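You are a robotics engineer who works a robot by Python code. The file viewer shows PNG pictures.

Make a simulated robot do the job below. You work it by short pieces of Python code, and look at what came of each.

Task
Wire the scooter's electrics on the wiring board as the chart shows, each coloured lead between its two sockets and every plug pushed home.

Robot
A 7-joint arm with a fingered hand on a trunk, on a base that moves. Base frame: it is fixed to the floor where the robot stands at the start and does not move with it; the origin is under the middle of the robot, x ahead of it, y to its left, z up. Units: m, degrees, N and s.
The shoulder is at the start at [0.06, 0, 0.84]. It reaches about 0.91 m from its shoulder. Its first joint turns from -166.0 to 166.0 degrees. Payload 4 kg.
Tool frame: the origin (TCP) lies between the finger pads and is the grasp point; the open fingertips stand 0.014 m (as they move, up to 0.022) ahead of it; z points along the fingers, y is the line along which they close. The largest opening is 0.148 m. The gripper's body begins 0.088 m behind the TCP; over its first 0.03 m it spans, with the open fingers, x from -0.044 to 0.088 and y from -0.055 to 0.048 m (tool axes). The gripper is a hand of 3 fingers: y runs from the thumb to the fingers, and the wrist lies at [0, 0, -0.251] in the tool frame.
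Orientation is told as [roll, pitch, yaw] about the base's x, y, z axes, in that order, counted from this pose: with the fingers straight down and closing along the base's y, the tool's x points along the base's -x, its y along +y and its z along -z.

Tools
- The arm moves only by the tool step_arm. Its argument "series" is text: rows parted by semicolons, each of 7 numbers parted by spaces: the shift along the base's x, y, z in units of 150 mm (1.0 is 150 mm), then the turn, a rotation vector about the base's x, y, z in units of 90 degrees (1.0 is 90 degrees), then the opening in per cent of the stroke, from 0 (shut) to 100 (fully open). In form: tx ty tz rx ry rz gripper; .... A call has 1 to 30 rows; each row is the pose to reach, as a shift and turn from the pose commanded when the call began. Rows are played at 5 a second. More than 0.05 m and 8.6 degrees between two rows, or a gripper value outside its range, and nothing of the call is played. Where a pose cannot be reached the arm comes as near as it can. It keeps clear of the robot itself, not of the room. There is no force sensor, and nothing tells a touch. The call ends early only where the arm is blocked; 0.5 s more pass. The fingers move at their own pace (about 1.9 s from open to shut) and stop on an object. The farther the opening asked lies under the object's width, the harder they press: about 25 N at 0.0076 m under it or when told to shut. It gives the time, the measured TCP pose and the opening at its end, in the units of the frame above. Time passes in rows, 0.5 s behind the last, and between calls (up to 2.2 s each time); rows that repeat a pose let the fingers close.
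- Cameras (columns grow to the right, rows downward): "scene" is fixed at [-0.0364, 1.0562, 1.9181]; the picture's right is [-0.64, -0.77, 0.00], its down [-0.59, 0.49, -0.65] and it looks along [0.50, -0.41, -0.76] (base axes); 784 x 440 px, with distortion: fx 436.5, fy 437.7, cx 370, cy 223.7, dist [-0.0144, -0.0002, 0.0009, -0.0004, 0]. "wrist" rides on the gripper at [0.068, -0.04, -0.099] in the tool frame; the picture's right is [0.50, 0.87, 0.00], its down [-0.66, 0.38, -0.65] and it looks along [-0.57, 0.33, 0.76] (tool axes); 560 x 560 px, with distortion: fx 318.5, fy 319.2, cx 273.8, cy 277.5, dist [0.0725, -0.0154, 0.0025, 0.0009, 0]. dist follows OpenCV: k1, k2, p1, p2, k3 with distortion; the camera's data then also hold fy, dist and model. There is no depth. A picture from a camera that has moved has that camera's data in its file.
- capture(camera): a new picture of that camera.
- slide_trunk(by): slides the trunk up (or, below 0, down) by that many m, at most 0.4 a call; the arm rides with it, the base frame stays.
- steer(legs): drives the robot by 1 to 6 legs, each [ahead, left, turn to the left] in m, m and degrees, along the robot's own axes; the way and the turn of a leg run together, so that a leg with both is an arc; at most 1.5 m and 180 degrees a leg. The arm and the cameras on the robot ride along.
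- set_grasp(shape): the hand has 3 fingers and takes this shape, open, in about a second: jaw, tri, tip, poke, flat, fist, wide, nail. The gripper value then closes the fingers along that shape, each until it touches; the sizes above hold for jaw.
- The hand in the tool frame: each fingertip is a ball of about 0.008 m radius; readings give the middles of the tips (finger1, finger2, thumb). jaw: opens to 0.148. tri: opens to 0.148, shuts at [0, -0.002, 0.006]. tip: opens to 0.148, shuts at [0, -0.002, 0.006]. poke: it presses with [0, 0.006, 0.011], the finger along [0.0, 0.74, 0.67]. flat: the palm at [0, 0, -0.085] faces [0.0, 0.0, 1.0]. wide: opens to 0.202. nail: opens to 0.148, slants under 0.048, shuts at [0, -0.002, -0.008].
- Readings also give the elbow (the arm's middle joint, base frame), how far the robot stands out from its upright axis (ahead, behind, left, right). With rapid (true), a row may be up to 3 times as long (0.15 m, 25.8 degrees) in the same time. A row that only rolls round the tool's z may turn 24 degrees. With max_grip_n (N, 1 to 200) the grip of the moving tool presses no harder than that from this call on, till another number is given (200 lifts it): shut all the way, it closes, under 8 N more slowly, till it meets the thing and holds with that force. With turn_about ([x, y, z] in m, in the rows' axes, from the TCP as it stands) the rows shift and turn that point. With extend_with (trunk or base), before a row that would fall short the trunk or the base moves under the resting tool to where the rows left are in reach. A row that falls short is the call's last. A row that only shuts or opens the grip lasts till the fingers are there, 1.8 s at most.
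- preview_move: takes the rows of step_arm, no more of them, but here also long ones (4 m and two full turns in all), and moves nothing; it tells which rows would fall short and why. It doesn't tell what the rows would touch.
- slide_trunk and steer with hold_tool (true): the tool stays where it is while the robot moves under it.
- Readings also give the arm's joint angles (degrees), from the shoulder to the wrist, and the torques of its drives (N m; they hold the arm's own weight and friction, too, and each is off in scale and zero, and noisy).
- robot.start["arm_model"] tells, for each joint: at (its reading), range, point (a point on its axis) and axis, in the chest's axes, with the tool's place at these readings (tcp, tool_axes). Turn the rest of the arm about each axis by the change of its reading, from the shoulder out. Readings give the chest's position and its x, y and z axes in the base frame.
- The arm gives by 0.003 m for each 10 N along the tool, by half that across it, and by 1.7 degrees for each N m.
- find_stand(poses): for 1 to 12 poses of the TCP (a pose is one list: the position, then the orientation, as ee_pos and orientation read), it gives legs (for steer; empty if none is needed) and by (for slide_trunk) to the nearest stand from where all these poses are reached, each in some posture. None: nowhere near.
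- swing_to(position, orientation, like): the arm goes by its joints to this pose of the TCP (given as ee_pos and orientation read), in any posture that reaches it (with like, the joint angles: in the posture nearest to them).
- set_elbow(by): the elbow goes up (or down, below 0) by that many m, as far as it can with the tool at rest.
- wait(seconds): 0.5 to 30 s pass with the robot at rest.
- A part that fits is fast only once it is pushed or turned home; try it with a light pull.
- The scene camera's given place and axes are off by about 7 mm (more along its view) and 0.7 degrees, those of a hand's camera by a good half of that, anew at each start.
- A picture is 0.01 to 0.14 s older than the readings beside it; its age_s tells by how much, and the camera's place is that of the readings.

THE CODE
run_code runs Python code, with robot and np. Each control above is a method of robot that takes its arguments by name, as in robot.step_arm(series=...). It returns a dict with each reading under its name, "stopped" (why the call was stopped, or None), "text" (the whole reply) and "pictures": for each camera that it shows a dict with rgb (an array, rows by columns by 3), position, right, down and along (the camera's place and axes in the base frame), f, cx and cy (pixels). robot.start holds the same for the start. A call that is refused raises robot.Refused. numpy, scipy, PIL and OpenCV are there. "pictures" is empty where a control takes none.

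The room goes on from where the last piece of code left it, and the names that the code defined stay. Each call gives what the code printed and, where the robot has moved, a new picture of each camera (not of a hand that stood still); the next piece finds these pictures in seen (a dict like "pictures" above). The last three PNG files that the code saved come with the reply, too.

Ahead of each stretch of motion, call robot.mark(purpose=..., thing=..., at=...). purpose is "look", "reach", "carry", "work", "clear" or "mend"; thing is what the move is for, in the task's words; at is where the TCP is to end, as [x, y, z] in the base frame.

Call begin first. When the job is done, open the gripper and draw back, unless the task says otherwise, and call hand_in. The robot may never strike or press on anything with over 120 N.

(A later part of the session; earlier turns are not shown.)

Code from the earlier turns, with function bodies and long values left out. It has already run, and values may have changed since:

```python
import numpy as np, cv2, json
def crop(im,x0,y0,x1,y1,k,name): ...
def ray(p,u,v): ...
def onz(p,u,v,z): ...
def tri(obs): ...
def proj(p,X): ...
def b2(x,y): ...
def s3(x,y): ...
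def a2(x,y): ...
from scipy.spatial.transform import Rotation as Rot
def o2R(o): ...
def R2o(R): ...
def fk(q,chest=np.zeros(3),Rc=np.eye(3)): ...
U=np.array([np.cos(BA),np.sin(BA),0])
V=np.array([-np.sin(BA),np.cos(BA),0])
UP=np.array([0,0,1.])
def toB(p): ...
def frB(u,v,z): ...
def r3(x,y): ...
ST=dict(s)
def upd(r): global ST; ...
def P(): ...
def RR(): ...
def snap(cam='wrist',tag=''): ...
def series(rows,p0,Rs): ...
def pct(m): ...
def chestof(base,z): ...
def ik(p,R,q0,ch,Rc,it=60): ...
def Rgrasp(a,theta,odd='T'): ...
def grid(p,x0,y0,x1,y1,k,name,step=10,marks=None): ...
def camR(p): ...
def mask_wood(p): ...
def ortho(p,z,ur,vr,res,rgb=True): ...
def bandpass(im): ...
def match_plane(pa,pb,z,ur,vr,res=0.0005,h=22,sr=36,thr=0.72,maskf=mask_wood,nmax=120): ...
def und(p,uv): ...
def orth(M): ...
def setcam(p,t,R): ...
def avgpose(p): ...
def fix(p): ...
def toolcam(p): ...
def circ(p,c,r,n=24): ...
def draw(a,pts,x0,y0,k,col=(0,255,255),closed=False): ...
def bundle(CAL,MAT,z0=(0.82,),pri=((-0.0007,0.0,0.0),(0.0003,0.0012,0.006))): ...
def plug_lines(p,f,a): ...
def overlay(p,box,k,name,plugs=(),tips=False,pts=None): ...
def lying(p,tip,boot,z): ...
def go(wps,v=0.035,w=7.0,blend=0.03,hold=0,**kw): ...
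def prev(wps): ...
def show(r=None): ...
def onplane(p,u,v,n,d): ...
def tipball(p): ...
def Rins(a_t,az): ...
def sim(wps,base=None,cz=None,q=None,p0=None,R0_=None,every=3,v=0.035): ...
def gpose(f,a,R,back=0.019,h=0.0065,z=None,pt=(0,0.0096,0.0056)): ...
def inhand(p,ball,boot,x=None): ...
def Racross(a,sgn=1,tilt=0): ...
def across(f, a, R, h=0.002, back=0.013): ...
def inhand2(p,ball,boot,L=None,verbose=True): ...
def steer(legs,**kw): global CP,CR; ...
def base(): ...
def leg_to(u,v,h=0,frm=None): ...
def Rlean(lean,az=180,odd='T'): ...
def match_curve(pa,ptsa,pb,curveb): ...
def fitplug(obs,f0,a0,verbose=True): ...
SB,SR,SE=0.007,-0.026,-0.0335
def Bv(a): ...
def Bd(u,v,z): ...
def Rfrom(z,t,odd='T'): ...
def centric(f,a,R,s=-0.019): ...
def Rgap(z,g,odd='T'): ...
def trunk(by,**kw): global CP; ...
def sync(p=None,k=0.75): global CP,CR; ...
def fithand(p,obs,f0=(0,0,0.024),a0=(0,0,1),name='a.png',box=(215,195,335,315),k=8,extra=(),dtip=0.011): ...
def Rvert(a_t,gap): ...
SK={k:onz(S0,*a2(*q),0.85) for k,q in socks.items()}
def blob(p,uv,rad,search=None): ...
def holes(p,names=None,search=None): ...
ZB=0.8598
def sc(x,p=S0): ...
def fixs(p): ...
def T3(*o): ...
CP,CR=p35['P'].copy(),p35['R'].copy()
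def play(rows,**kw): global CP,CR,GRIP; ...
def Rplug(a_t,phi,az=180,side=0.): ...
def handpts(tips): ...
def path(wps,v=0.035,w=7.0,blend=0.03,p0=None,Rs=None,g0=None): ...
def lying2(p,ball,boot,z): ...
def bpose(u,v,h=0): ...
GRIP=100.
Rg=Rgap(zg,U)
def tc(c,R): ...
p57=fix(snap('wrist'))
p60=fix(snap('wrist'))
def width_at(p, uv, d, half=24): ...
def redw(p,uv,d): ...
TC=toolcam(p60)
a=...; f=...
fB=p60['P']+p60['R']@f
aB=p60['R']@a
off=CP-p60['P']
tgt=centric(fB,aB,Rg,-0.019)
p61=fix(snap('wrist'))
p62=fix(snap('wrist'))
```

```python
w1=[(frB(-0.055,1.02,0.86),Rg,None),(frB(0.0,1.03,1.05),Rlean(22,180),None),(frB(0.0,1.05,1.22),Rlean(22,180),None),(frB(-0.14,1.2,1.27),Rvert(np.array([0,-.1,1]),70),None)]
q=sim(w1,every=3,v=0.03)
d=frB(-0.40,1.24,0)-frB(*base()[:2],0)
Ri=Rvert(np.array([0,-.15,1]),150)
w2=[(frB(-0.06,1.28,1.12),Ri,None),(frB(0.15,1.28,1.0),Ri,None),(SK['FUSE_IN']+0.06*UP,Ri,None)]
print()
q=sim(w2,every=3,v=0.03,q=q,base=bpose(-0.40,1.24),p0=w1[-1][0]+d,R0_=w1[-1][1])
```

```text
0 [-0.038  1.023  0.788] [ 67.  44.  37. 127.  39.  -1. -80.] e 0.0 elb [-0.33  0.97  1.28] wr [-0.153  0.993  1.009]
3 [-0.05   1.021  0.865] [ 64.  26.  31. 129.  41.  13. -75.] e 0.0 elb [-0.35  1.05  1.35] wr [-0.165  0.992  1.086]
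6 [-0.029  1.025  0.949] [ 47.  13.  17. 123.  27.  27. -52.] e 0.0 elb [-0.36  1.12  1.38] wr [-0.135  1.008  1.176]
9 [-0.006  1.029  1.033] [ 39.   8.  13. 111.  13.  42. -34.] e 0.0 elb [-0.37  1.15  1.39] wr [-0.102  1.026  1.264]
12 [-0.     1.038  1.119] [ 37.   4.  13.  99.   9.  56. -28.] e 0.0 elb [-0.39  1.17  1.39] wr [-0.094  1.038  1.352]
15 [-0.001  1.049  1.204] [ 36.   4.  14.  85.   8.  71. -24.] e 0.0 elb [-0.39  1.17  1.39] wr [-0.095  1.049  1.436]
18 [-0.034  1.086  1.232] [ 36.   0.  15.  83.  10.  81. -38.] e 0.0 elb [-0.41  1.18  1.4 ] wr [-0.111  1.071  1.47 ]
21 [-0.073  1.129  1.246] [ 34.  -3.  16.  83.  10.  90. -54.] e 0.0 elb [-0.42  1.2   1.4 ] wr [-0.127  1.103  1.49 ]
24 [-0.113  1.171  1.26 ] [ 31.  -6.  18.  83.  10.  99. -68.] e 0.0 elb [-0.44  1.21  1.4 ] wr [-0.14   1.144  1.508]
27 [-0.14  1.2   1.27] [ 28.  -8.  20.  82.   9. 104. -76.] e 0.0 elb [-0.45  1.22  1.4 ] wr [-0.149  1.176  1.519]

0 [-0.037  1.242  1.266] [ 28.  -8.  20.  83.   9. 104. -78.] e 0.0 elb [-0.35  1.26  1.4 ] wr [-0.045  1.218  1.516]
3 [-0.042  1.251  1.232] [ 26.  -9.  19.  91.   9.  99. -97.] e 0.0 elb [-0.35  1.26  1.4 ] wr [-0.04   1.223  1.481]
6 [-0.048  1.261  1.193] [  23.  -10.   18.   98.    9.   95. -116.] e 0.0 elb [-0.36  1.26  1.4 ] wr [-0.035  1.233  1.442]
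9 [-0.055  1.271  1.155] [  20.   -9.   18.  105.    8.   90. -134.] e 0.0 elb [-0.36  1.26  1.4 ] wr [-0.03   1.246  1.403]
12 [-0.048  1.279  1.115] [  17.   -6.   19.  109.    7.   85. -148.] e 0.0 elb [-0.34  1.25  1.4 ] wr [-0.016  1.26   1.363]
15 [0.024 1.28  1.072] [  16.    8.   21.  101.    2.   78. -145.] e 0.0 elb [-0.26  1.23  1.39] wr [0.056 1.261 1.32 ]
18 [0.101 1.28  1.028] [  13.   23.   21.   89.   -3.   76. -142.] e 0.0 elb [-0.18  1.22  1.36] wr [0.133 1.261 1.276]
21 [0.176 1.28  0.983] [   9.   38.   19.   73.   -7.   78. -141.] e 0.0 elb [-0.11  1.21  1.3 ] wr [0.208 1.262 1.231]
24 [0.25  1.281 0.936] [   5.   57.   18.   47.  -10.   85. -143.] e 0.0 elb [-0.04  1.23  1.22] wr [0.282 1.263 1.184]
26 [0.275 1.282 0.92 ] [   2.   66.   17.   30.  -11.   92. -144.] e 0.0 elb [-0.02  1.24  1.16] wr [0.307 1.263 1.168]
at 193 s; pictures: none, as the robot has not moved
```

```python
w1=[(frB(-0.055,1.02,0.86),Rg,None),(frB(0.01,1.04,1.05),Rlean(22,180),None),(frB(0.02,1.07,1.22),Rlean(20,195),None),(frB(-0.15,1.24,1.26),Rvert(np.array([0,-.15,1]),80),None)]
robot.mark(purpose='carry',thing='red plug to FUSE IN',at=list(map(float,SK['FUSE_IN']+0.025*UP)))
go(w1,v=0.035,w=7);show()
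p63=fix(snap('wrist'))
overlay(toolcam(p63),(210,190,340,320),8,'a.png',tips=True)
```

```text
t 198.6 stopped None B [-0.1538  1.2399  1.2572] ori [8.5, -0.1, -3.7] open 0.0124 meas-cmd mm [-3.7 -0.6 -2.8] [-0.  -0.1 -0.1]
  q [23.2, -10.7, 19.2, 87.0, 12.3, 102.1, -81.6] tq [0.47, -2.78, -1.1, -6.73, 0.17, 0.12, 0.01] chest z 1.0599
  tips [[10.6, 6.0, 5.2], [-10.3, 7.3, 5.0], [-0.2, -11.0, 5.2]]
at 199 s; pictures: scene, wrist, a.png
```

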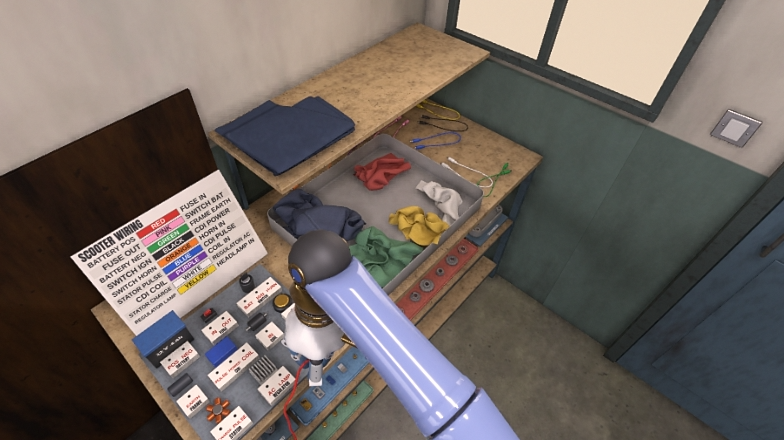

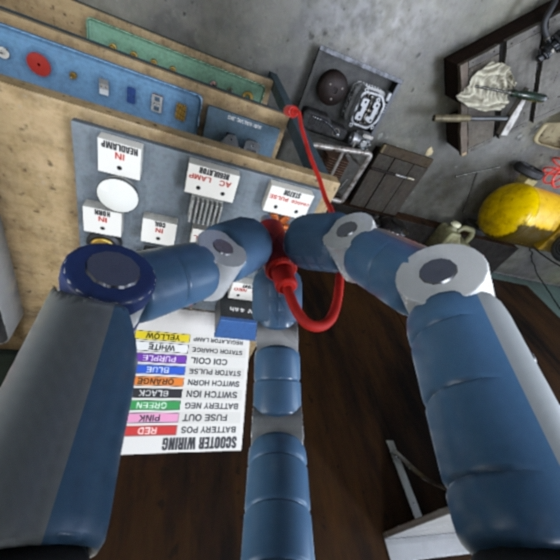

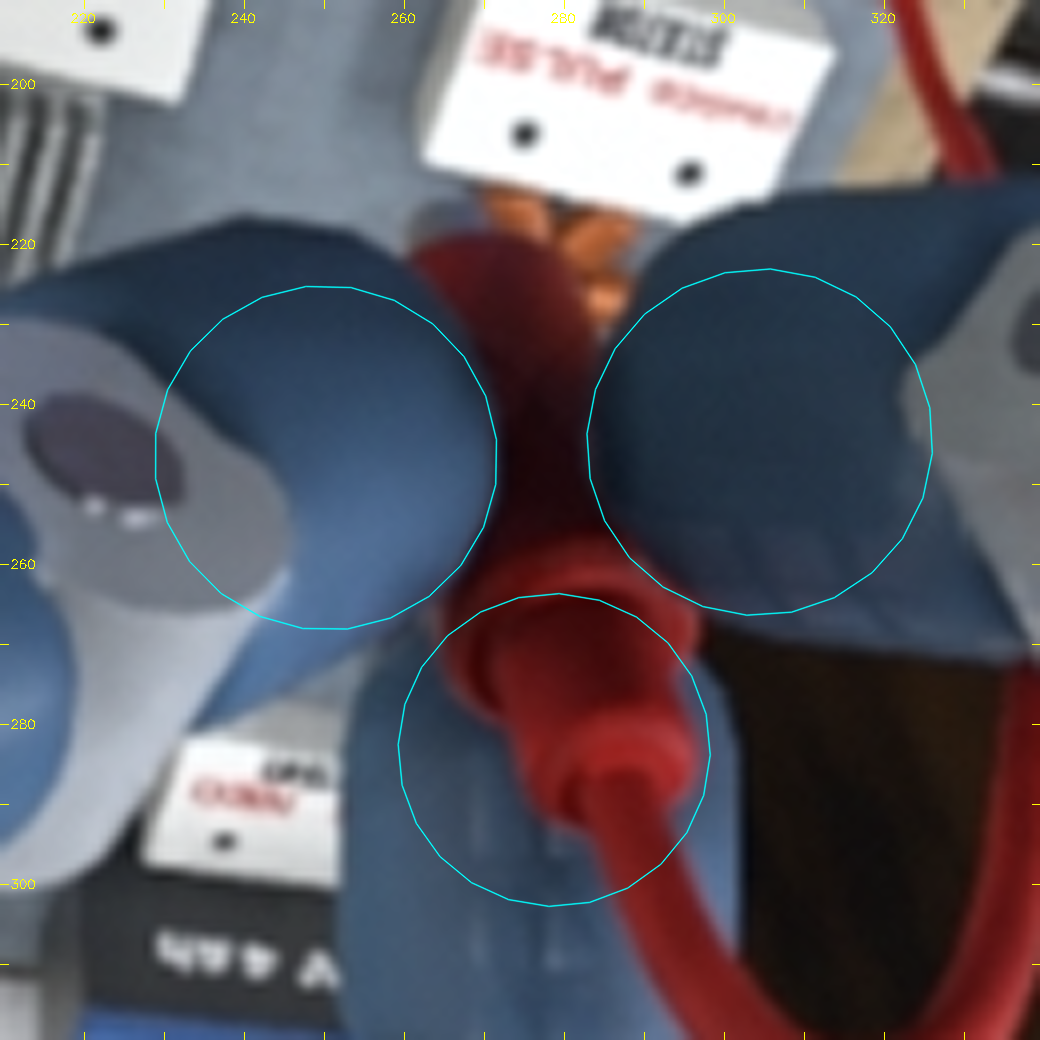

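```python
fh,ah=fithand(p63,[(SB,266.5,219.8,1),(0.,270,229.5,1.5),(SR,280.3,269.5,1),(SE,286,286,1),('w',SR,33,1)],f0=(0,-0.004,0.024),a0=(0,-.2,1),box=(215,195,335,315),dtip=0.012)
d=frB(-0.40,1.24,0)-frB(*base()[:2],0)
Ri=Rvert(ah,85)
def ins_tcp(hole,R,h,f=None,a=None):
    """TCP that sets the pin's tip h over the hole"""
    f=fh if f is None else f;a=ah if a is None else a
    return hole+h*UP-R@(f+0.0095*a)
w2=[(frB(-0.05,1.285,1.10),Ri,None),(frB(0.12,1.285,1.0),Ri,None),(ins_tcp(SK['FUSE_IN'],Ri,0.04)-0.02*U,Ri,None),(ins_tcp(SK['FUSE_IN'],Ri,0.015),Ri,None)]
q=sim(w2,every=3,v=0.03,base=bpose(-0.40,1.24),p0=CP+d)
```

```text
res [ 0.1 -0.  -0.5 -0.2  0.9  1.2 -0.7 -0.9 -0.8 -0.   0.2 -0.1 -0.2] sd mm [0.5 0.4 0.7] deg [1.  0.7]
f [-0.4 -2.9 24.5] a [-0.016 -0.198  0.98 ] theta 11.4 tips along [-20.8 -20.9 -17.3] dist [11.8 11.9 11.7]
0 [-0.047  1.281  1.251] [ 23. -11.  19.  88.  12. 101. -82.] e 0.0 elb [-0.36  1.26  1.4 ] wr [-0.053  1.244  1.499]
3 [-0.048  1.283  1.17 ] [ 23. -13.  18. 105.  14.  88. -89.] e 0.0 elb [-0.38  1.27  1.4 ] wr [-0.051  1.239  1.417]
6 [-0.032  1.285  1.091] [ 22.  -9.  19. 116.  15.  74. -93.] e 0.0 elb [-0.35  1.26  1.4 ] wr [-0.032  1.235  1.336]
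9 [0.045 1.285 1.044] [ 21.   7.  22. 108.  10.  66. -88.] e 0.0 elb [-0.27  1.23  1.39] wr [0.044 1.235 1.29 ]
12 [0.122 1.285 0.999] [ 17.  23.  21.  95.   4.  63. -84.] e 0.0 elb [-0.18  1.21  1.36] wr [0.122 1.235 1.245]
15 [0.203 1.282 0.959] [ 13.  39.  19.  77.  -0.  65. -83.] e 0.0 elb [-0.11  1.2   1.3 ] wr [0.203 1.232 1.205]
18 [0.269 1.28  0.916] [  9.  54.  18.  56.  -3.  71. -83.] e 0.0 elb [-0.05  1.2   1.23] wr [0.269 1.23  1.162]
19 [0.275 1.28  0.909] [  9.  56.  17.  54.  -3.  71. -83.] e 0.0 elb [-0.04  1.21  1.22] wr [0.275 1.23  1.155]
at 199 s; pictures: a.png
```

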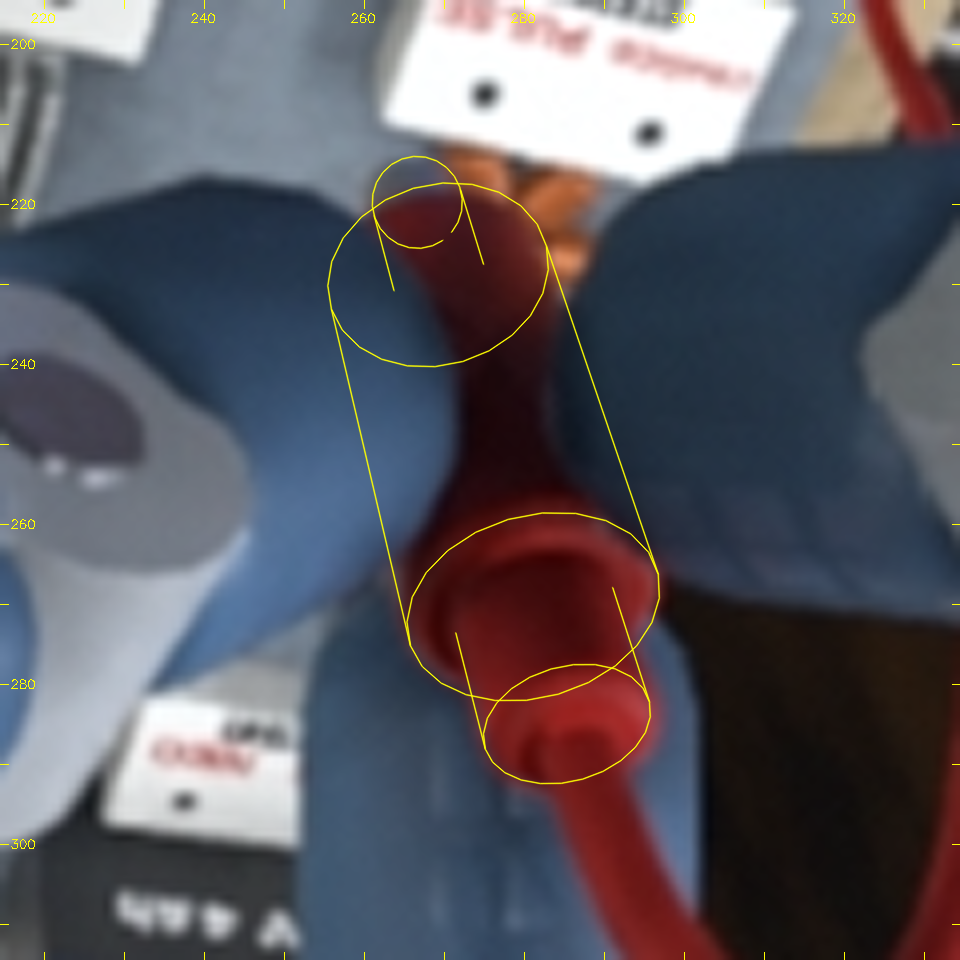

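```python
go([(frB(-0.15,1.245,1.12),Ri,None)],v=0.035)
steer([leg_to(-0.40,1.24,0)]);print(base())
w2=[(frB(0.12,1.285,1.0),Ri,None),(ins_tcp(SK['FUSE_IN'],Ri,0.035)-0.02*U,Ri,None),(ins_tcp(SK['FUSE_IN'],Ri,0.014),Ri,None)]
go(w2,v=0.03,hold=1);show()
p64=fix(snap('wrist'));s64=snap('scene')
overlay(p64,(210,150,340,320),6,'a.png',plugs=[(p64['P']+p64['R']@fh,p64['R']@ah)],pts=[SK['FUSE_IN'],SK['FUSE_OUT']])
```

```text
[-0.3973  1.2374 -0.2   ]
t 208.1 stopped None B [0.2718 1.2768 0.9079] ori [11.1, 1.2, 1.6] open 0.0109 meas-cmd mm [-2.6 -3.4  0. ] [-0.3  0.2  0. ]
  q [9.0, 55.7, 17.8, 54.2, -3.6, 71.5, -82.7] tq [0.45, -14.62, 2.32, -6.62, 0.22, -0.14, 0.01] chest z 1.059
  tips [[10.6, 6.0, 5.2], [-9.5, 6.3, 4.8], [0.1, -11.3, 5.1]]
at 208 s; pictures: scene, wrist, a.png
```

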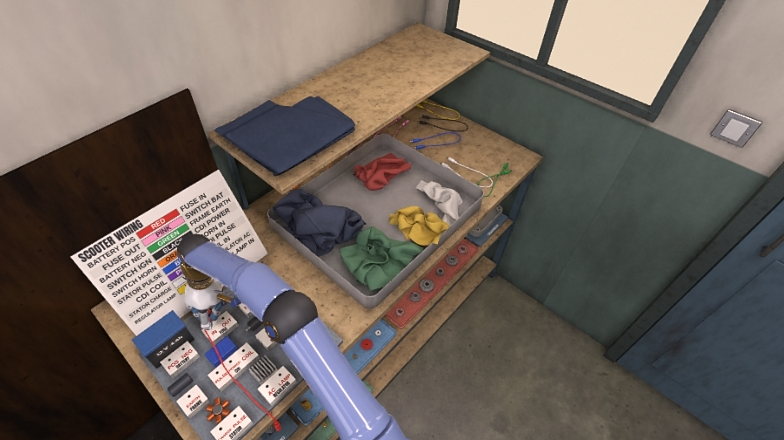

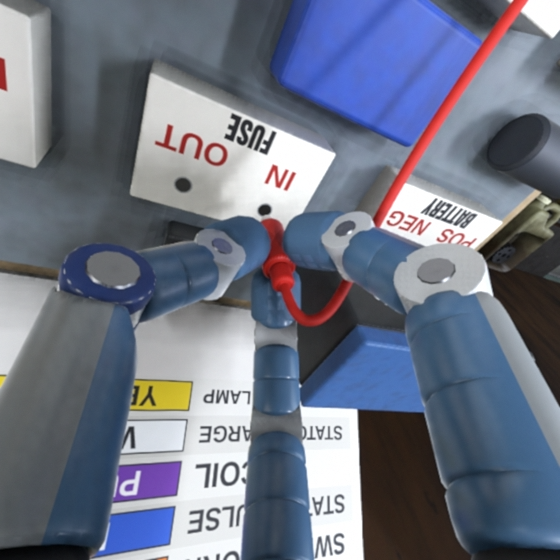

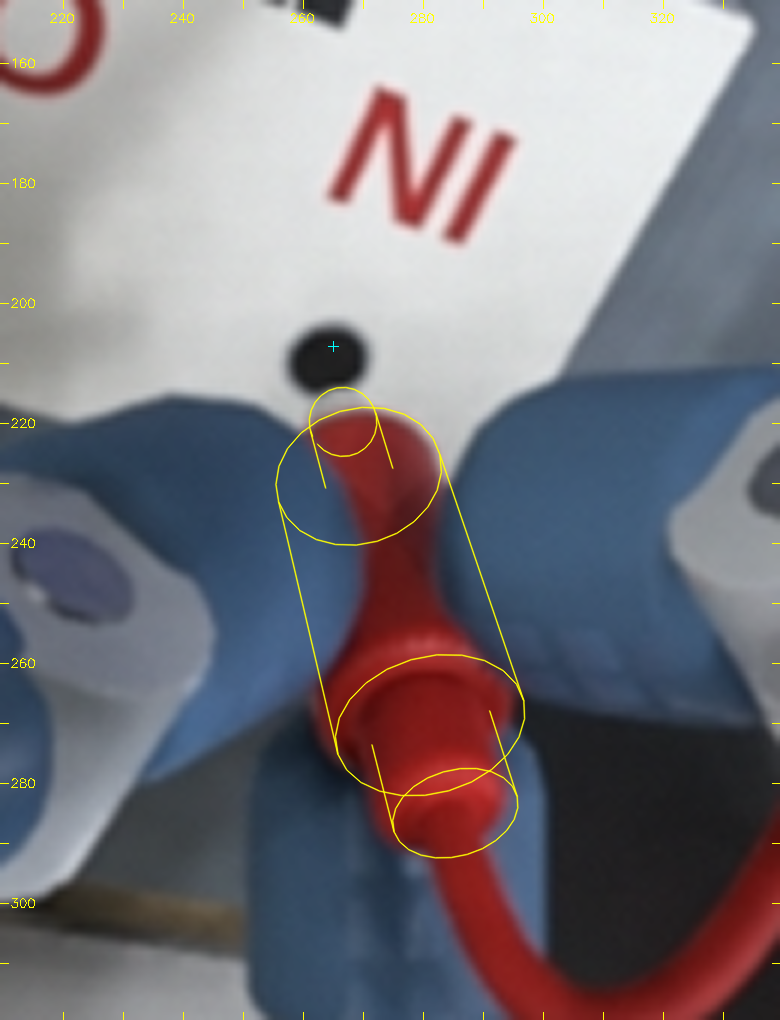

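```python
h=holes(p64,['FUSE_IN','FUSE_OUT']);print(h)
for k,uv in h.items(): print(k,toB(onz(p64,uv[0],uv[1],ZB)),toB(SK[k]))
grid(p64,235,195,315,305,10,'a.png',step=5)
grid(s64,240,380,320,440,10,'b.png')
```

```text
{'FUSE_OUT': array([182.6379, 184.483 ,   7.5477])}
FUSE_OUT [0.2767 1.2424 0.8598] [0.2756 1.2419 0.8598]
at 208 s; pictures: a.png, b.png
```

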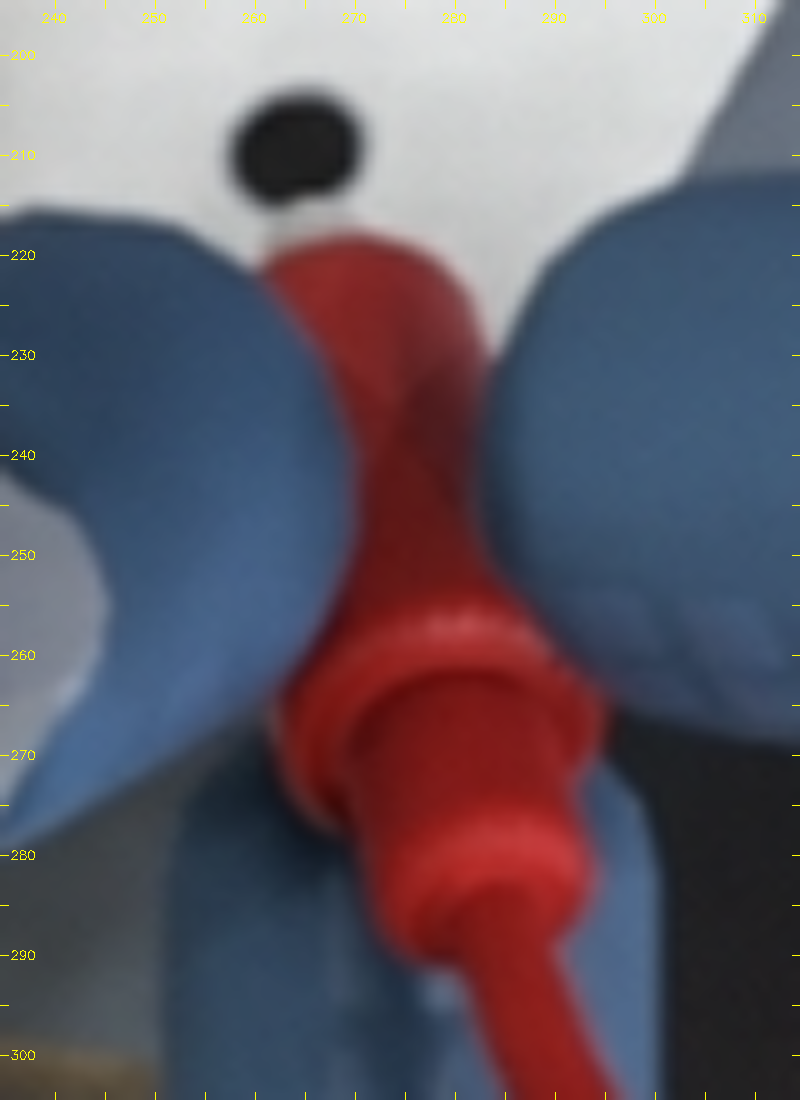

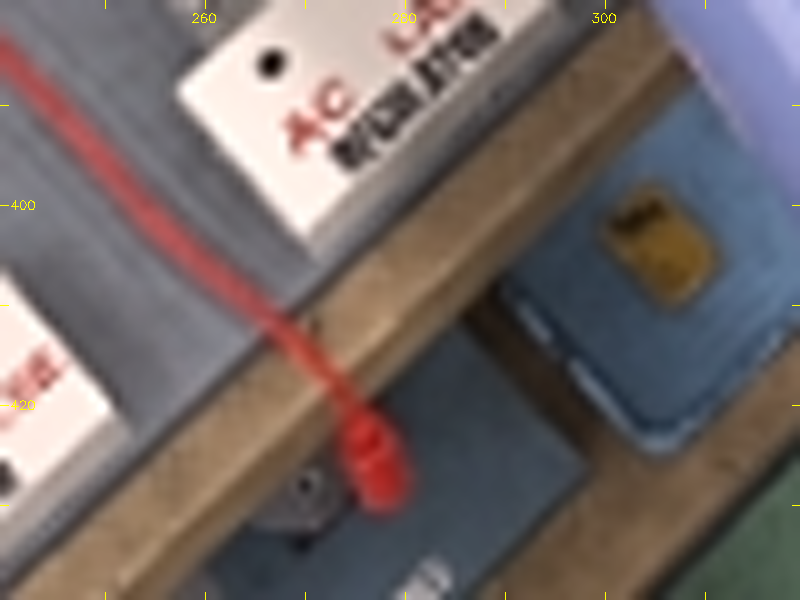

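```python
fh,ah=fithand(p64,[(SB,265.7,219.7,0.7),(0.,269.5,229.7,1.5),(SR,278.5,267.5,1),(SE,284,283.5,1),('w',SR,33,1)],f0=fh,a0=ah,box=(235,195,315,305),dtip=0.012,name='b.png')
H=onz(p64,264.2,209.4,ZB);print(toB(H))
Ri=Rvert(ah,85)
def rel_to(p,R):
    """command that brings the measured pose to p,R"""
    pm,Rm=P(),RR()
    return CP+(p-pm), R@Rm.T@CR
pc,Rc=rel_to(ins_tcp(H,Ri,0.003),Ri)
robot.mark(purpose='work',thing='red plug into FUSE IN',at=list(map(float,ins_tcp(H,Ri,-0.0095))))
go([(pc+0.004*UP,Rc,None),(pc,Rc,None)],v=0.005,w=3,blend=0.002,hold=1);show()
p65=fix(snap('wrist'))
tip=p65['P']+p65['R']@(fh+0.0095*ah);print('tip-hole mm',Bv(tip-H)*1e3,'axis',Bv(p65['R']@ah))
overlay(p65,(235,195,315,305),9,'a.png',plugs=[(p65['P']+p65['R']@fh,p65['R']@ah)],pts=[H])
```

```text
res [ 0.3  0.1 -0.7 -0.6  1.1  1.2 -0.5 -0.9 -0.6  0.4  0.  -0.4 -0.5] sd mm [0.4 0.3 0.7] deg [0.8 0.6]
f [-0.5 -3.3 24.5] a [-0.04  -0.174  0.984] theta 10.3 tips along [-21.1 -20.7 -17.8] dist [11.8 11.6 11.2]
[0.2762 1.2819 0.8598]
t 209.4 stopped None B [0.2761 1.2817 0.897 ] ori [9.9, 2.1, 1.6] open 0.0109 meas-cmd mm [-3.2 -2.7 -0. ] [-0.4  0.1 -0.2]
  q [7.1, 58.7, 17.0, 49.8, -4.5, 73.7, -81.7] tq [0.51, -14.67, 2.35, -6.45, 0.17, -0.12, -0.02] chest z 1.059
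  tips [[10.6, 6.0, 5.2], [-9.5, 6.3, 4.8], [0.1, -11.3, 5.1]]
tip-hole mm [0.2369 1.0597 3.76  ] axis [ 0.0022 -0.0017 -1.    ]
at 209 s; pictures: scene, wrist, b.png, a.png
```

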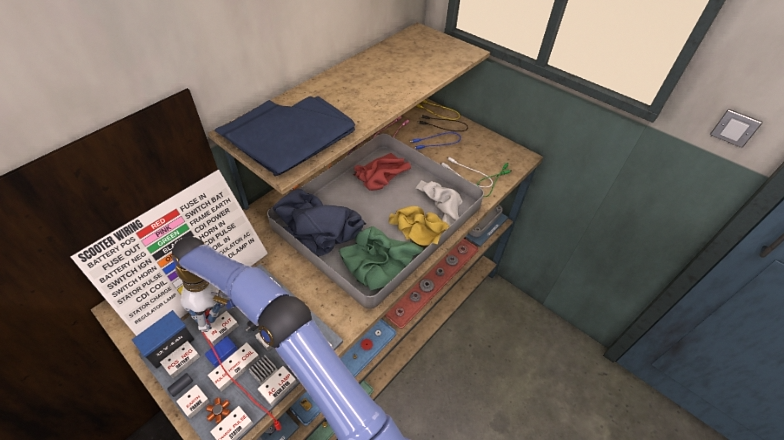

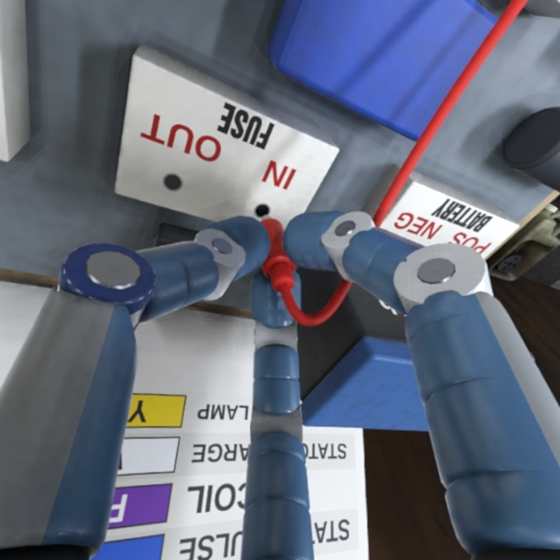

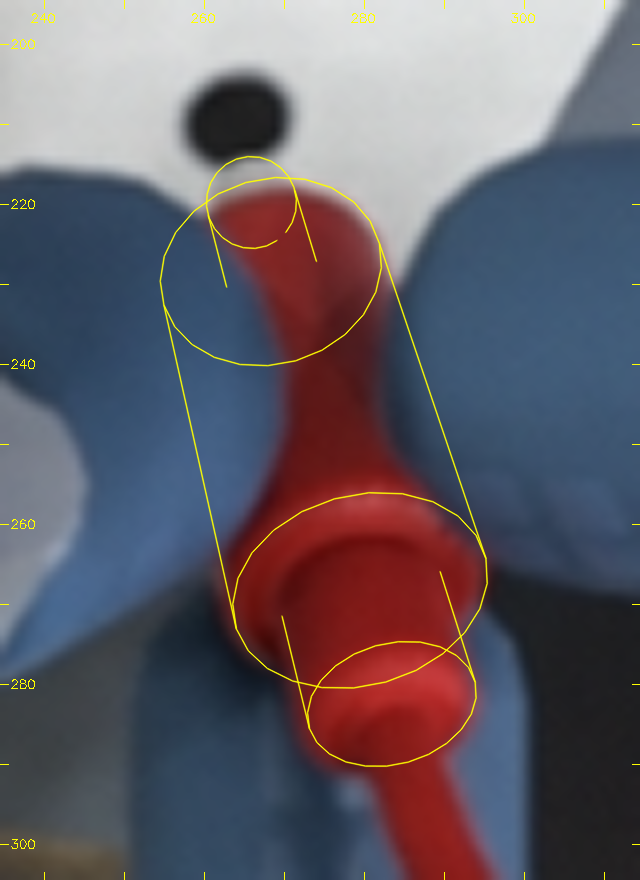

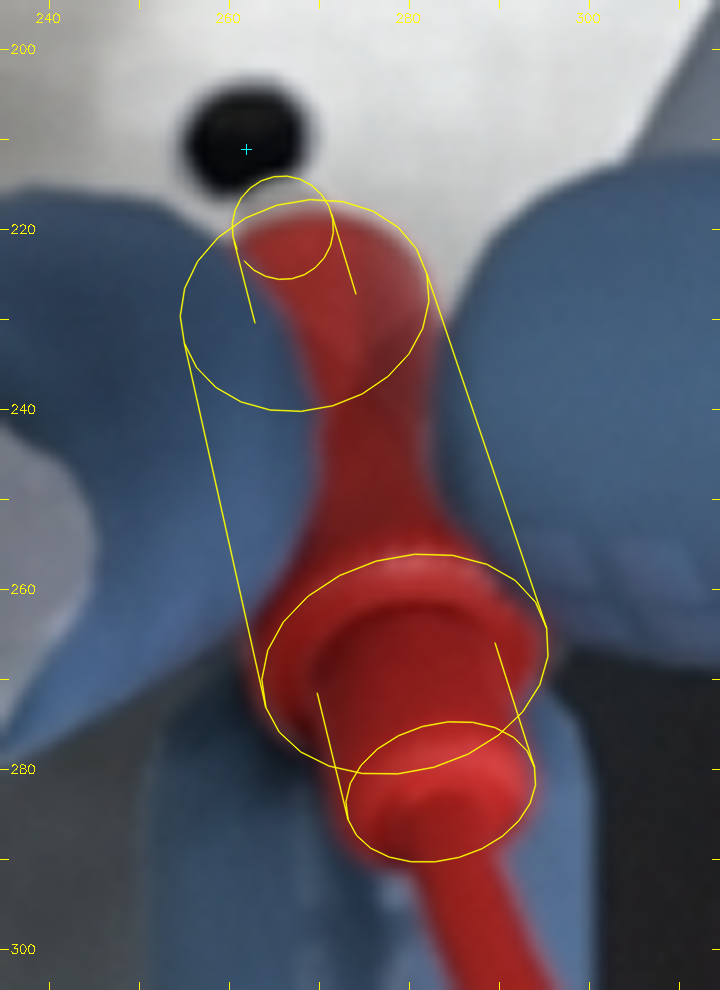

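```python
e=tip-H;p0=CP.copy()
play([(p0-np.r_[e[:2],0]-UP*d,CR,GRIP) for d in (0.002,0.005,0.008,0.0095)]);show()
p66=fix(snap('wrist'))
tip=p66['P']+p66['R']@(fh+0.0095*ah);print('tip-hole mm',Bv(tip-H)*1e3,'axis',Bv(p66['R']@ah))
overlay(p66,(235,195,315,305),9,'a.png',plugs=[(p66['P']+p66['R']@fh,p66['R']@ah)],pts=[H])
```

```text
t 210.6 stopped None B [0.2761 1.2827 0.8895] ori [9.9, 2.1, 1.7] open 0.0109 meas-cmd mm [-3.2 -0.6  2. ] [-0.4  0.1 -0.1]
  q [7.2, 59.0, 16.9, 50.9, -4.6, 72.2, -81.8] tq [0.13, -12.59, 1.92, -5.02, 0.14, -0.07, 0.01] chest z 1.0599
  tips [[10.6, 6.0, 5.2], [-9.5, 6.3, 4.8], [-0.1, -11.4, 5.1]]
tip-hole mm [ 0.1172  1.6409 -4.6217] axis [ 0.004  -0.0015 -1.    ]
at 211 s; pictures: scene, wrist, a.png
```

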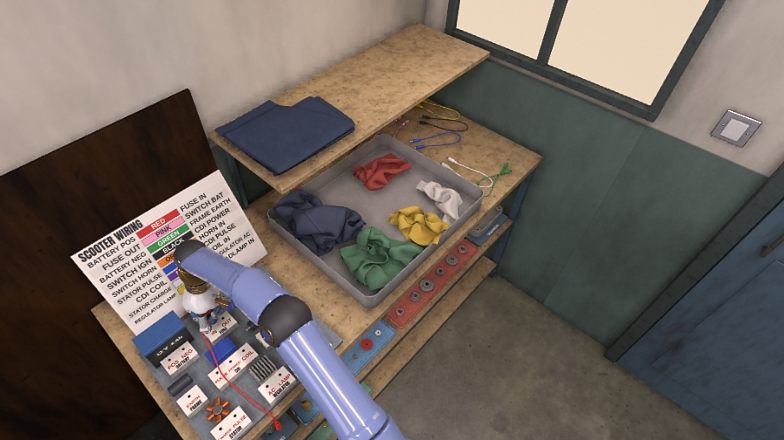

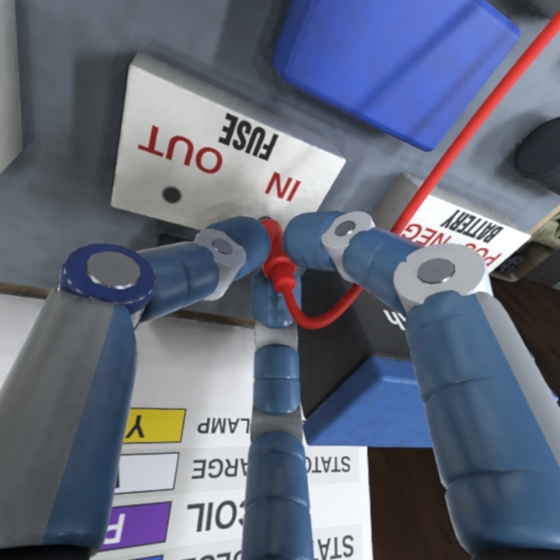

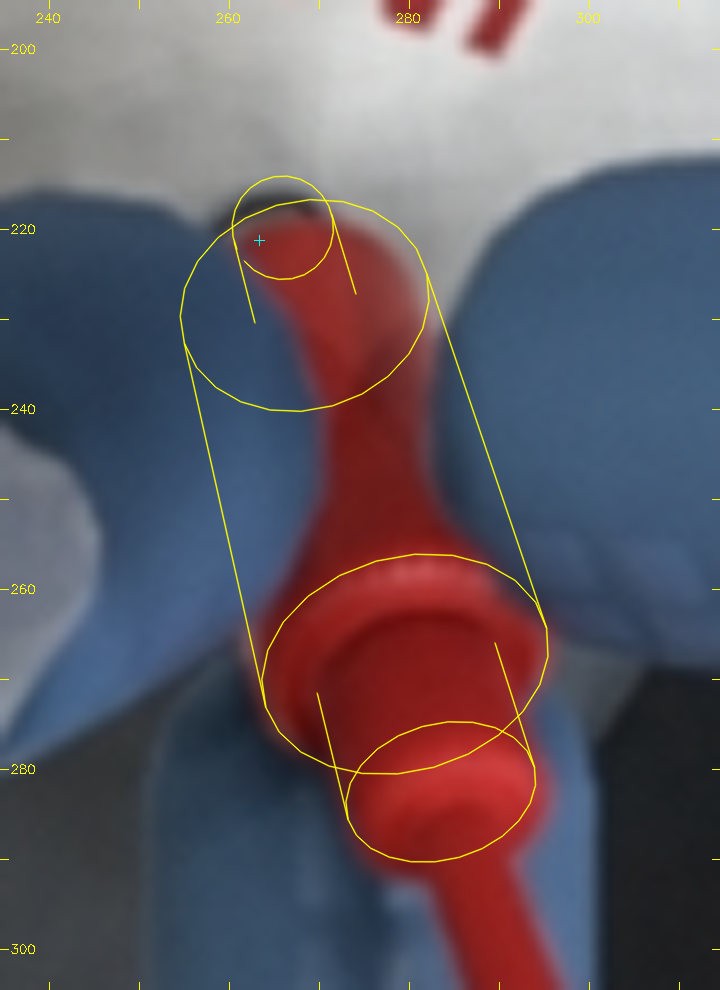

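```python
def wrench_z(tq0,tq1):
    ch,Rc=chestof(ST['robot x, y, heading'],ST['chest position'][2])
    x,Rx,pts,axs=fk(np.array(ST['joint angles']),ch,Rc)
    J=np.array([np.cross(axs[i],x-pts[i]) for i in range(7)])
    F=np.linalg.lstsq(J,-(np.array(tq1)-np.array(tq0)),rcond=None)[0];return Bv(F).round(1)
tq0=[0.5,-14.67,2.35,-6.5,0.2,-0.12,0]
print('F',wrench_z(tq0,ST['joint torques']))
p0=CP.copy()-0.0015*V
play([(p0,CR,0.)]+[(p0-UP*d,CR,0.) for d in (0.002,0.004,0.006,0.008,0.008)],max_grip_n=18);show()
print('F',wrench_z(tq0,ST['joint torques']))
p67=fix(snap('wrist'))
tip=p67['P']+p67['R']@(fh+0.0095*ah);print('tip-hole mm',Bv(tip-H)*1e3,'axis',Bv(p67['R']@ah))
overlay(p67,(235,195,315,305),9,'a.png',plugs=[(H,-UP)],pts=[H])
```

```text
F [ 0.8 -0.3  3.4]
t 212.0 stopped None B [0.2771 1.2809 0.8829] ori [9.9, 2.1, 1.6] open 0.0119 meas-cmd mm [-2.2 -0.8  3.4] [-0.4  0.1 -0.2]
  q [7.3, 59.3, 16.9, 51.5, -4.6, 71.3, -81.9] tq [-0.21, -10.96, 1.91, -3.71, 0.15, -0.03, 0.02] chest z 1.0598
  tips [[10.2, 6.3, 4.9], [-9.8, 5.9, 4.2], [-0.2, -8.9, 4.5]]
F [ 1.8 -0.8  5.9]
tip-hole mm [  0.5576   0.381  -11.0805] axis [ 0.0036 -0.0012 -1.    ]
at 212 s; pictures: scene, wrist, a.png
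```

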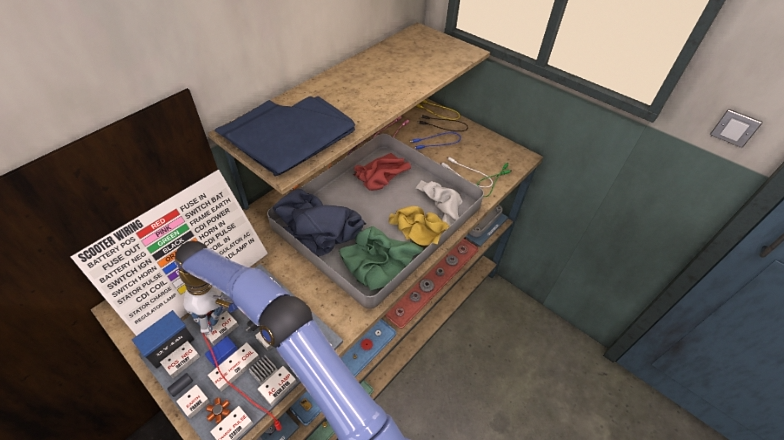

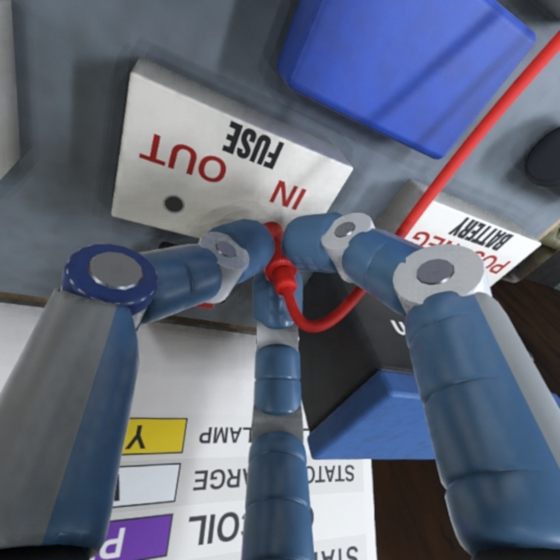

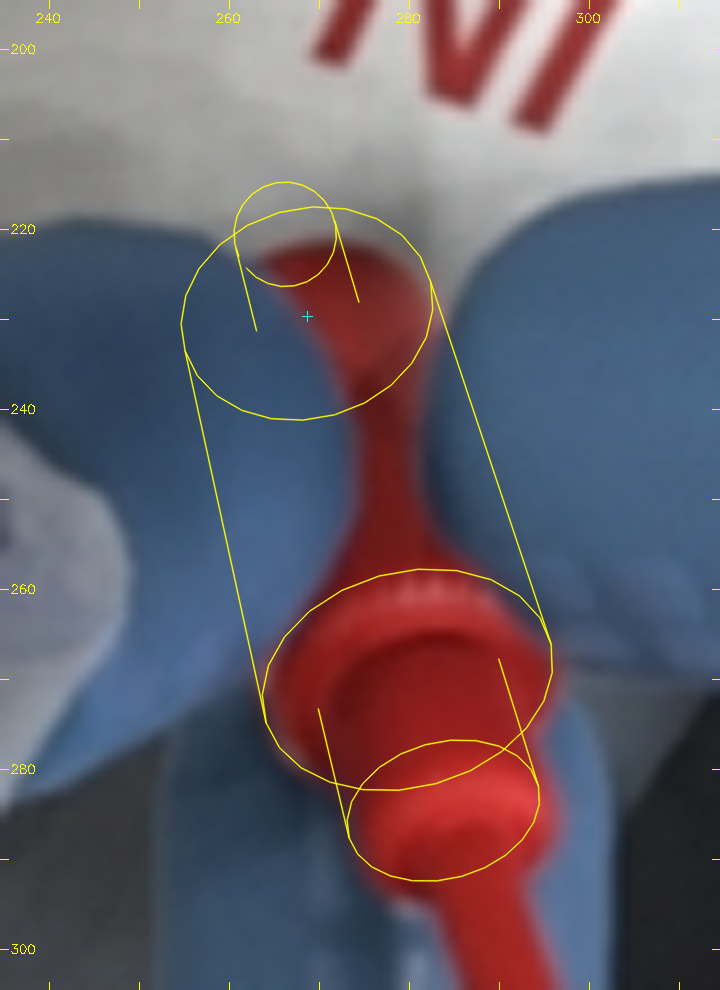

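```python
p0=CP.copy()
play([(p0-UP*d,CR,0.) for d in (0.0015,0.003,0.004)]);show()
print('F',wrench_z(tq0,ST['joint torques']))
p68=fix(snap('wrist'))
overlay(p68,(235,195,315,305),9,'a.png',plugs=[(H,-UP)],pts=[H])
```

```text
t 212.9 stopped None B [0.2746 1.2808 0.8805] ori [9.9, 2.1, 1.6] open 0.012 meas-cmd mm [-4.7 -1.2  5. ] [-0.4  0.1 -0.2]
  q [7.5, 59.4, 16.9, 51.8, -4.6, 70.9, -82.0] tq [0.22, -9.03, 0.52, -2.39, -0.2, 0.48, -0.03] chest z 1.0599
  tips [[9.6, 6.0, 3.9], [-9.8, 5.9, 4.2], [-0.2, -8.9, 4.5]]
F [3.7 0.5 8.7]
at 213 s; pictures: scene, wrist, a.png
```

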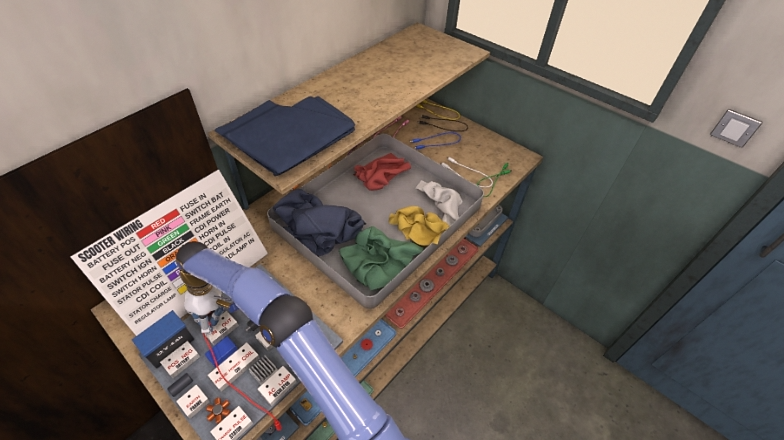

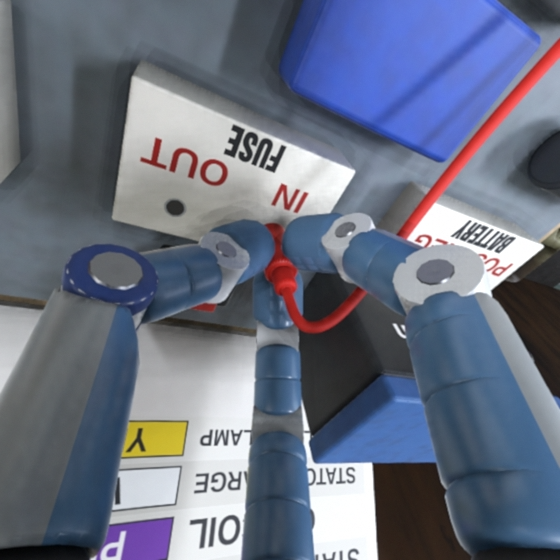

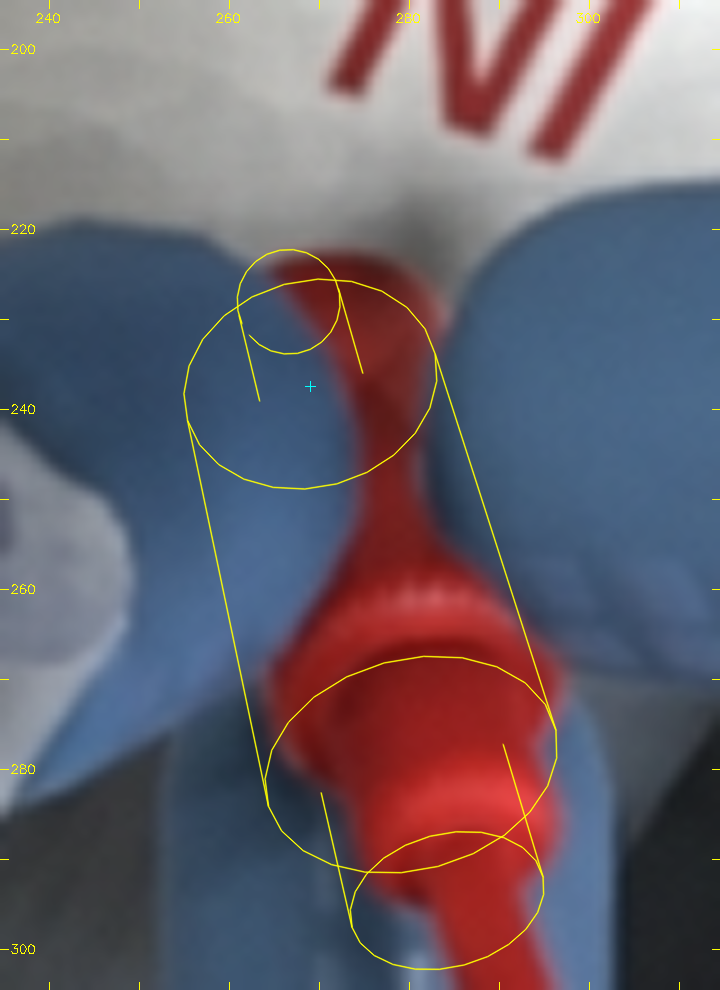

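```python
from scipy.optimize import minimize
from scipy.ndimage import gaussian_filter
def handmask(p,grow=1.15):
    m=np.zeros((560,560),np.uint8);TC=toolcam(p);hp=handpts(p['tips'])[:12]
    for i in range(3):
        ch=hp[4*i:4*i+4]
        for (c0,r0),(c1,r1) in zip(ch[:-1],ch[1:]):
            for t in np.linspace(0,1,8):
                c=c0+(c1-c0)*t;r=(r0+(r1-r0)*t)*grow
                if (c-TC['position'])@TC['along']<0.03: continue
                cv2.fillPoly(m,[np.clip(np.round(circ(TC,c,r)),-2000,2000).astype(np.int32)],1)
    return m
def reg(ref,cur,ur,vr,z=None,res=0.0004,extra=(),verbose=True):
    z=ZB if z is None else z
    def prep(p):
        g=p['rgb'][...,1].astype(np.float32);m=handmask(p)
        for q in extra: cv2.circle(m,(int(q[0]),int(q[1])),int(q[2]),1,-1)
        return np.log(g+20),1-m.astype(np.float32)
    def orth_(p,g,m):
        _,mx,my=ortho(p,z,ur,vr,res)
        return cv2.remap(g,mx,my,cv2.INTER_LINEAR),cv2.remap(m,mx,my,cv2.INTER_LINEAR)
    g0,m0=orth_(ref,*prep(ref));gc,mc=prep(cur)
    R=camR(cur);t=np.array(cur['position'])
    def cam(x): return setcam(cur,t+x[:3]*1e-3,Rot.from_rotvec(UP*np.radians(x[3]*0.3)).as_matrix()@R)
    def hp(g,m,s): 
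        w=gaussian_filter(m,8)+1e-6;return gaussian_filter((g-gaussian_filter(g*m,8)/w)*m,s)
    x=np.zeros(4)
    for s in (4,1.5,0.7):
        m=(m0*orth_(cam(x),gc,mc)[1]>0.99).astype(np.float32);a=hp(g0,m,s)
        def cost(y):
            b=hp(orth_(cam(y),gc,mc)[0],m,s);return -(a*b).sum()/np.sqrt((a*a).sum()*(b*b).sum()+1e-12)+2e-4*(y**2).sum()
        r=minimize(cost,x,method='Nelder-Mead',options=dict(initial_simplex=x+np.r_[np.zeros((1,4)),np.eye(4)*s*0.5],xatol=0.03,fatol=1e-5));x=r.x
    q=cam(x);q['P']=cur['P']+x[:3]*1e-3
    if verbose: print('reg shift mm',Bv(x[:3]).round(2),'ncc',round(-r.fun,3),'TCP',toB(q['P']).round(4))
    return q
ur=(0.232,0.292);vr=(1.217,1.307)
rp={}
for n,p in (('64',p64),('65',p65),('66',p66),('67',p67),('68',p68)):
    rp[n]=reg(p64,p,ur,vr,extra=[(268,222,20)])
    print(n,toB(p['P']).round(4),proj(rp[n],H).round(1))
overlay(rp['67'],(235,195,315,305),9,'a.png',plugs=[(H,-UP)],pts=[H])
overlay(rp['68'],(235,195,315,305),9,'b.png',plugs=[(H,-UP)],pts=[H])
```

```text
reg shift mm [0. 0. 0.] ncc 1.0 TCP [0.2717 1.2764 0.9083]
64 [0.2717 1.2764 0.9083] [[264.2 209.4]]
reg shift mm [0.37 0.16 0.42] ncc 0.983 TCP [0.2771 1.2822 0.8982]
65 [0.2768 1.282  0.8978] [[261.8 209.9]]
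reg shift mm [-0.28 -0.65 -0.  ] ncc 0.98 TCP [0.2763 1.282  0.8894]
66 [0.2766 1.2826 0.8894] [[264.6 222.1]]
reg shift mm [-0.78 -0.6   0.52] ncc 0.977 TCP [0.2763 1.2807 0.8835]
67 [0.2771 1.2813 0.883 ] [[268.9 230.8]]
reg shift mm [ 0.81 -0.58  1.62] ncc 0.971 TCP [0.2759 1.2802 0.8817]
68 [0.2751 1.2808 0.8801] [[270.5 234.1]]
at 213 s; pictures: a.png, b.png
```

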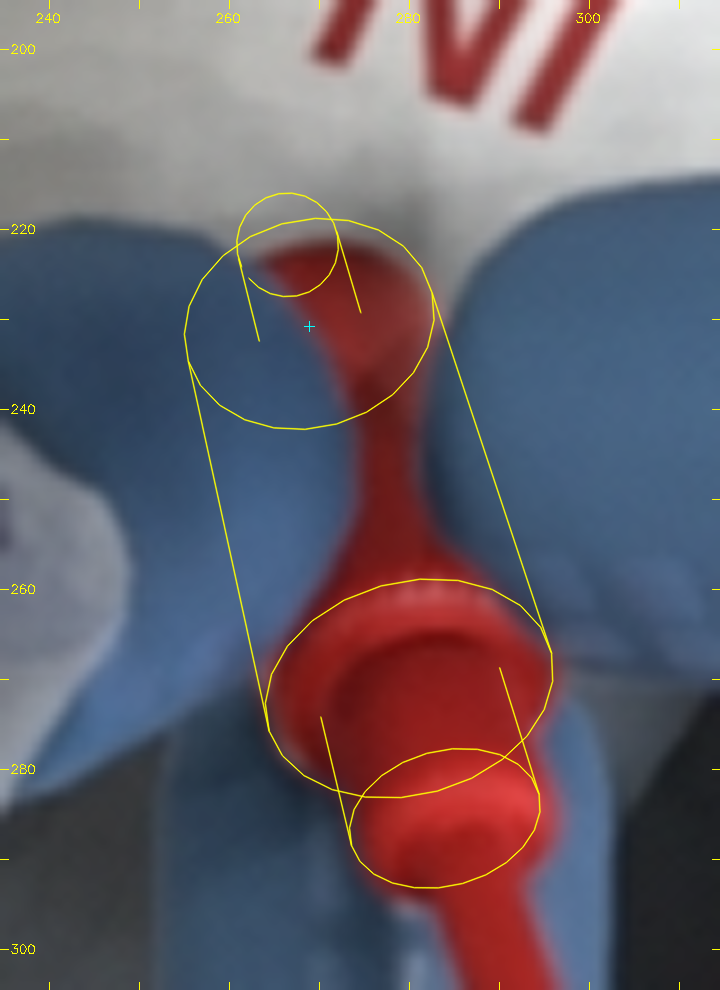

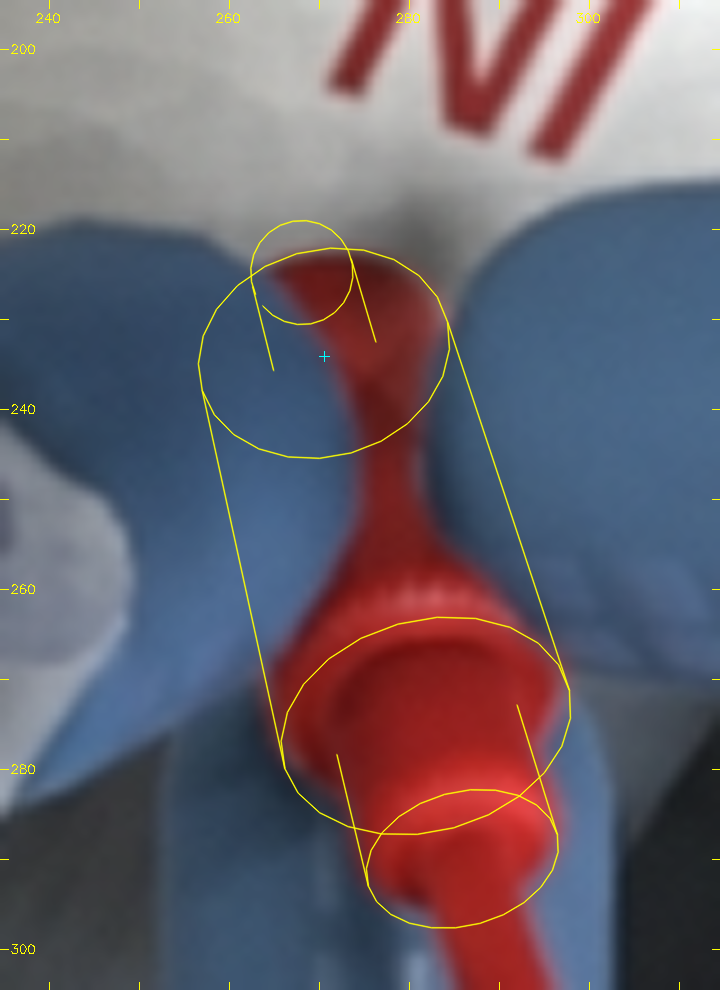

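```python
p0=CP.copy()
play([(p0-UP*d,CR,0.) for d in (0.0015,0.003,0.0045)]);show()
print('F',wrench_z(tq0,ST['joint torques']))
p69=fix(snap('wrist'));rp['69']=reg(p64,p69,ur,vr,extra=[(268,222,20)]);print(proj(rp['69'],H))
overlay(rp['69'],(235,195,315,305),9,'a.png',plugs=[(H,-UP)],pts=[H])
```

```text
t 213.8 stopped None B [0.2756 1.2811 0.8804] ori [10.1, 1.9, 1.6] open 0.0124 meas-cmd mm [-3.7 -0.8  9.4] [-0.2 -0.1 -0.2]
  q [7.5, 59.4, 16.9, 51.9, -4.6, 70.6, -82.0] tq [-0.51, -5.47, -0.11, 1.05, -0.32, 0.63, -0.01] chest z 1.0609
  tips [[9.6, 6.0, 3.9], [-9.4, 6.4, 3.4], [-0.7, -8.9, 2.9]]
F [ 6.8 -0.1 14.3]
reg shift mm [ 0.24 -0.78  0.92] ncc 0.972 TCP [0.2762 1.2802 0.8809]
[[271.0387 234.6148]]
at 214 s; pictures: scene, wrist, a.png
```

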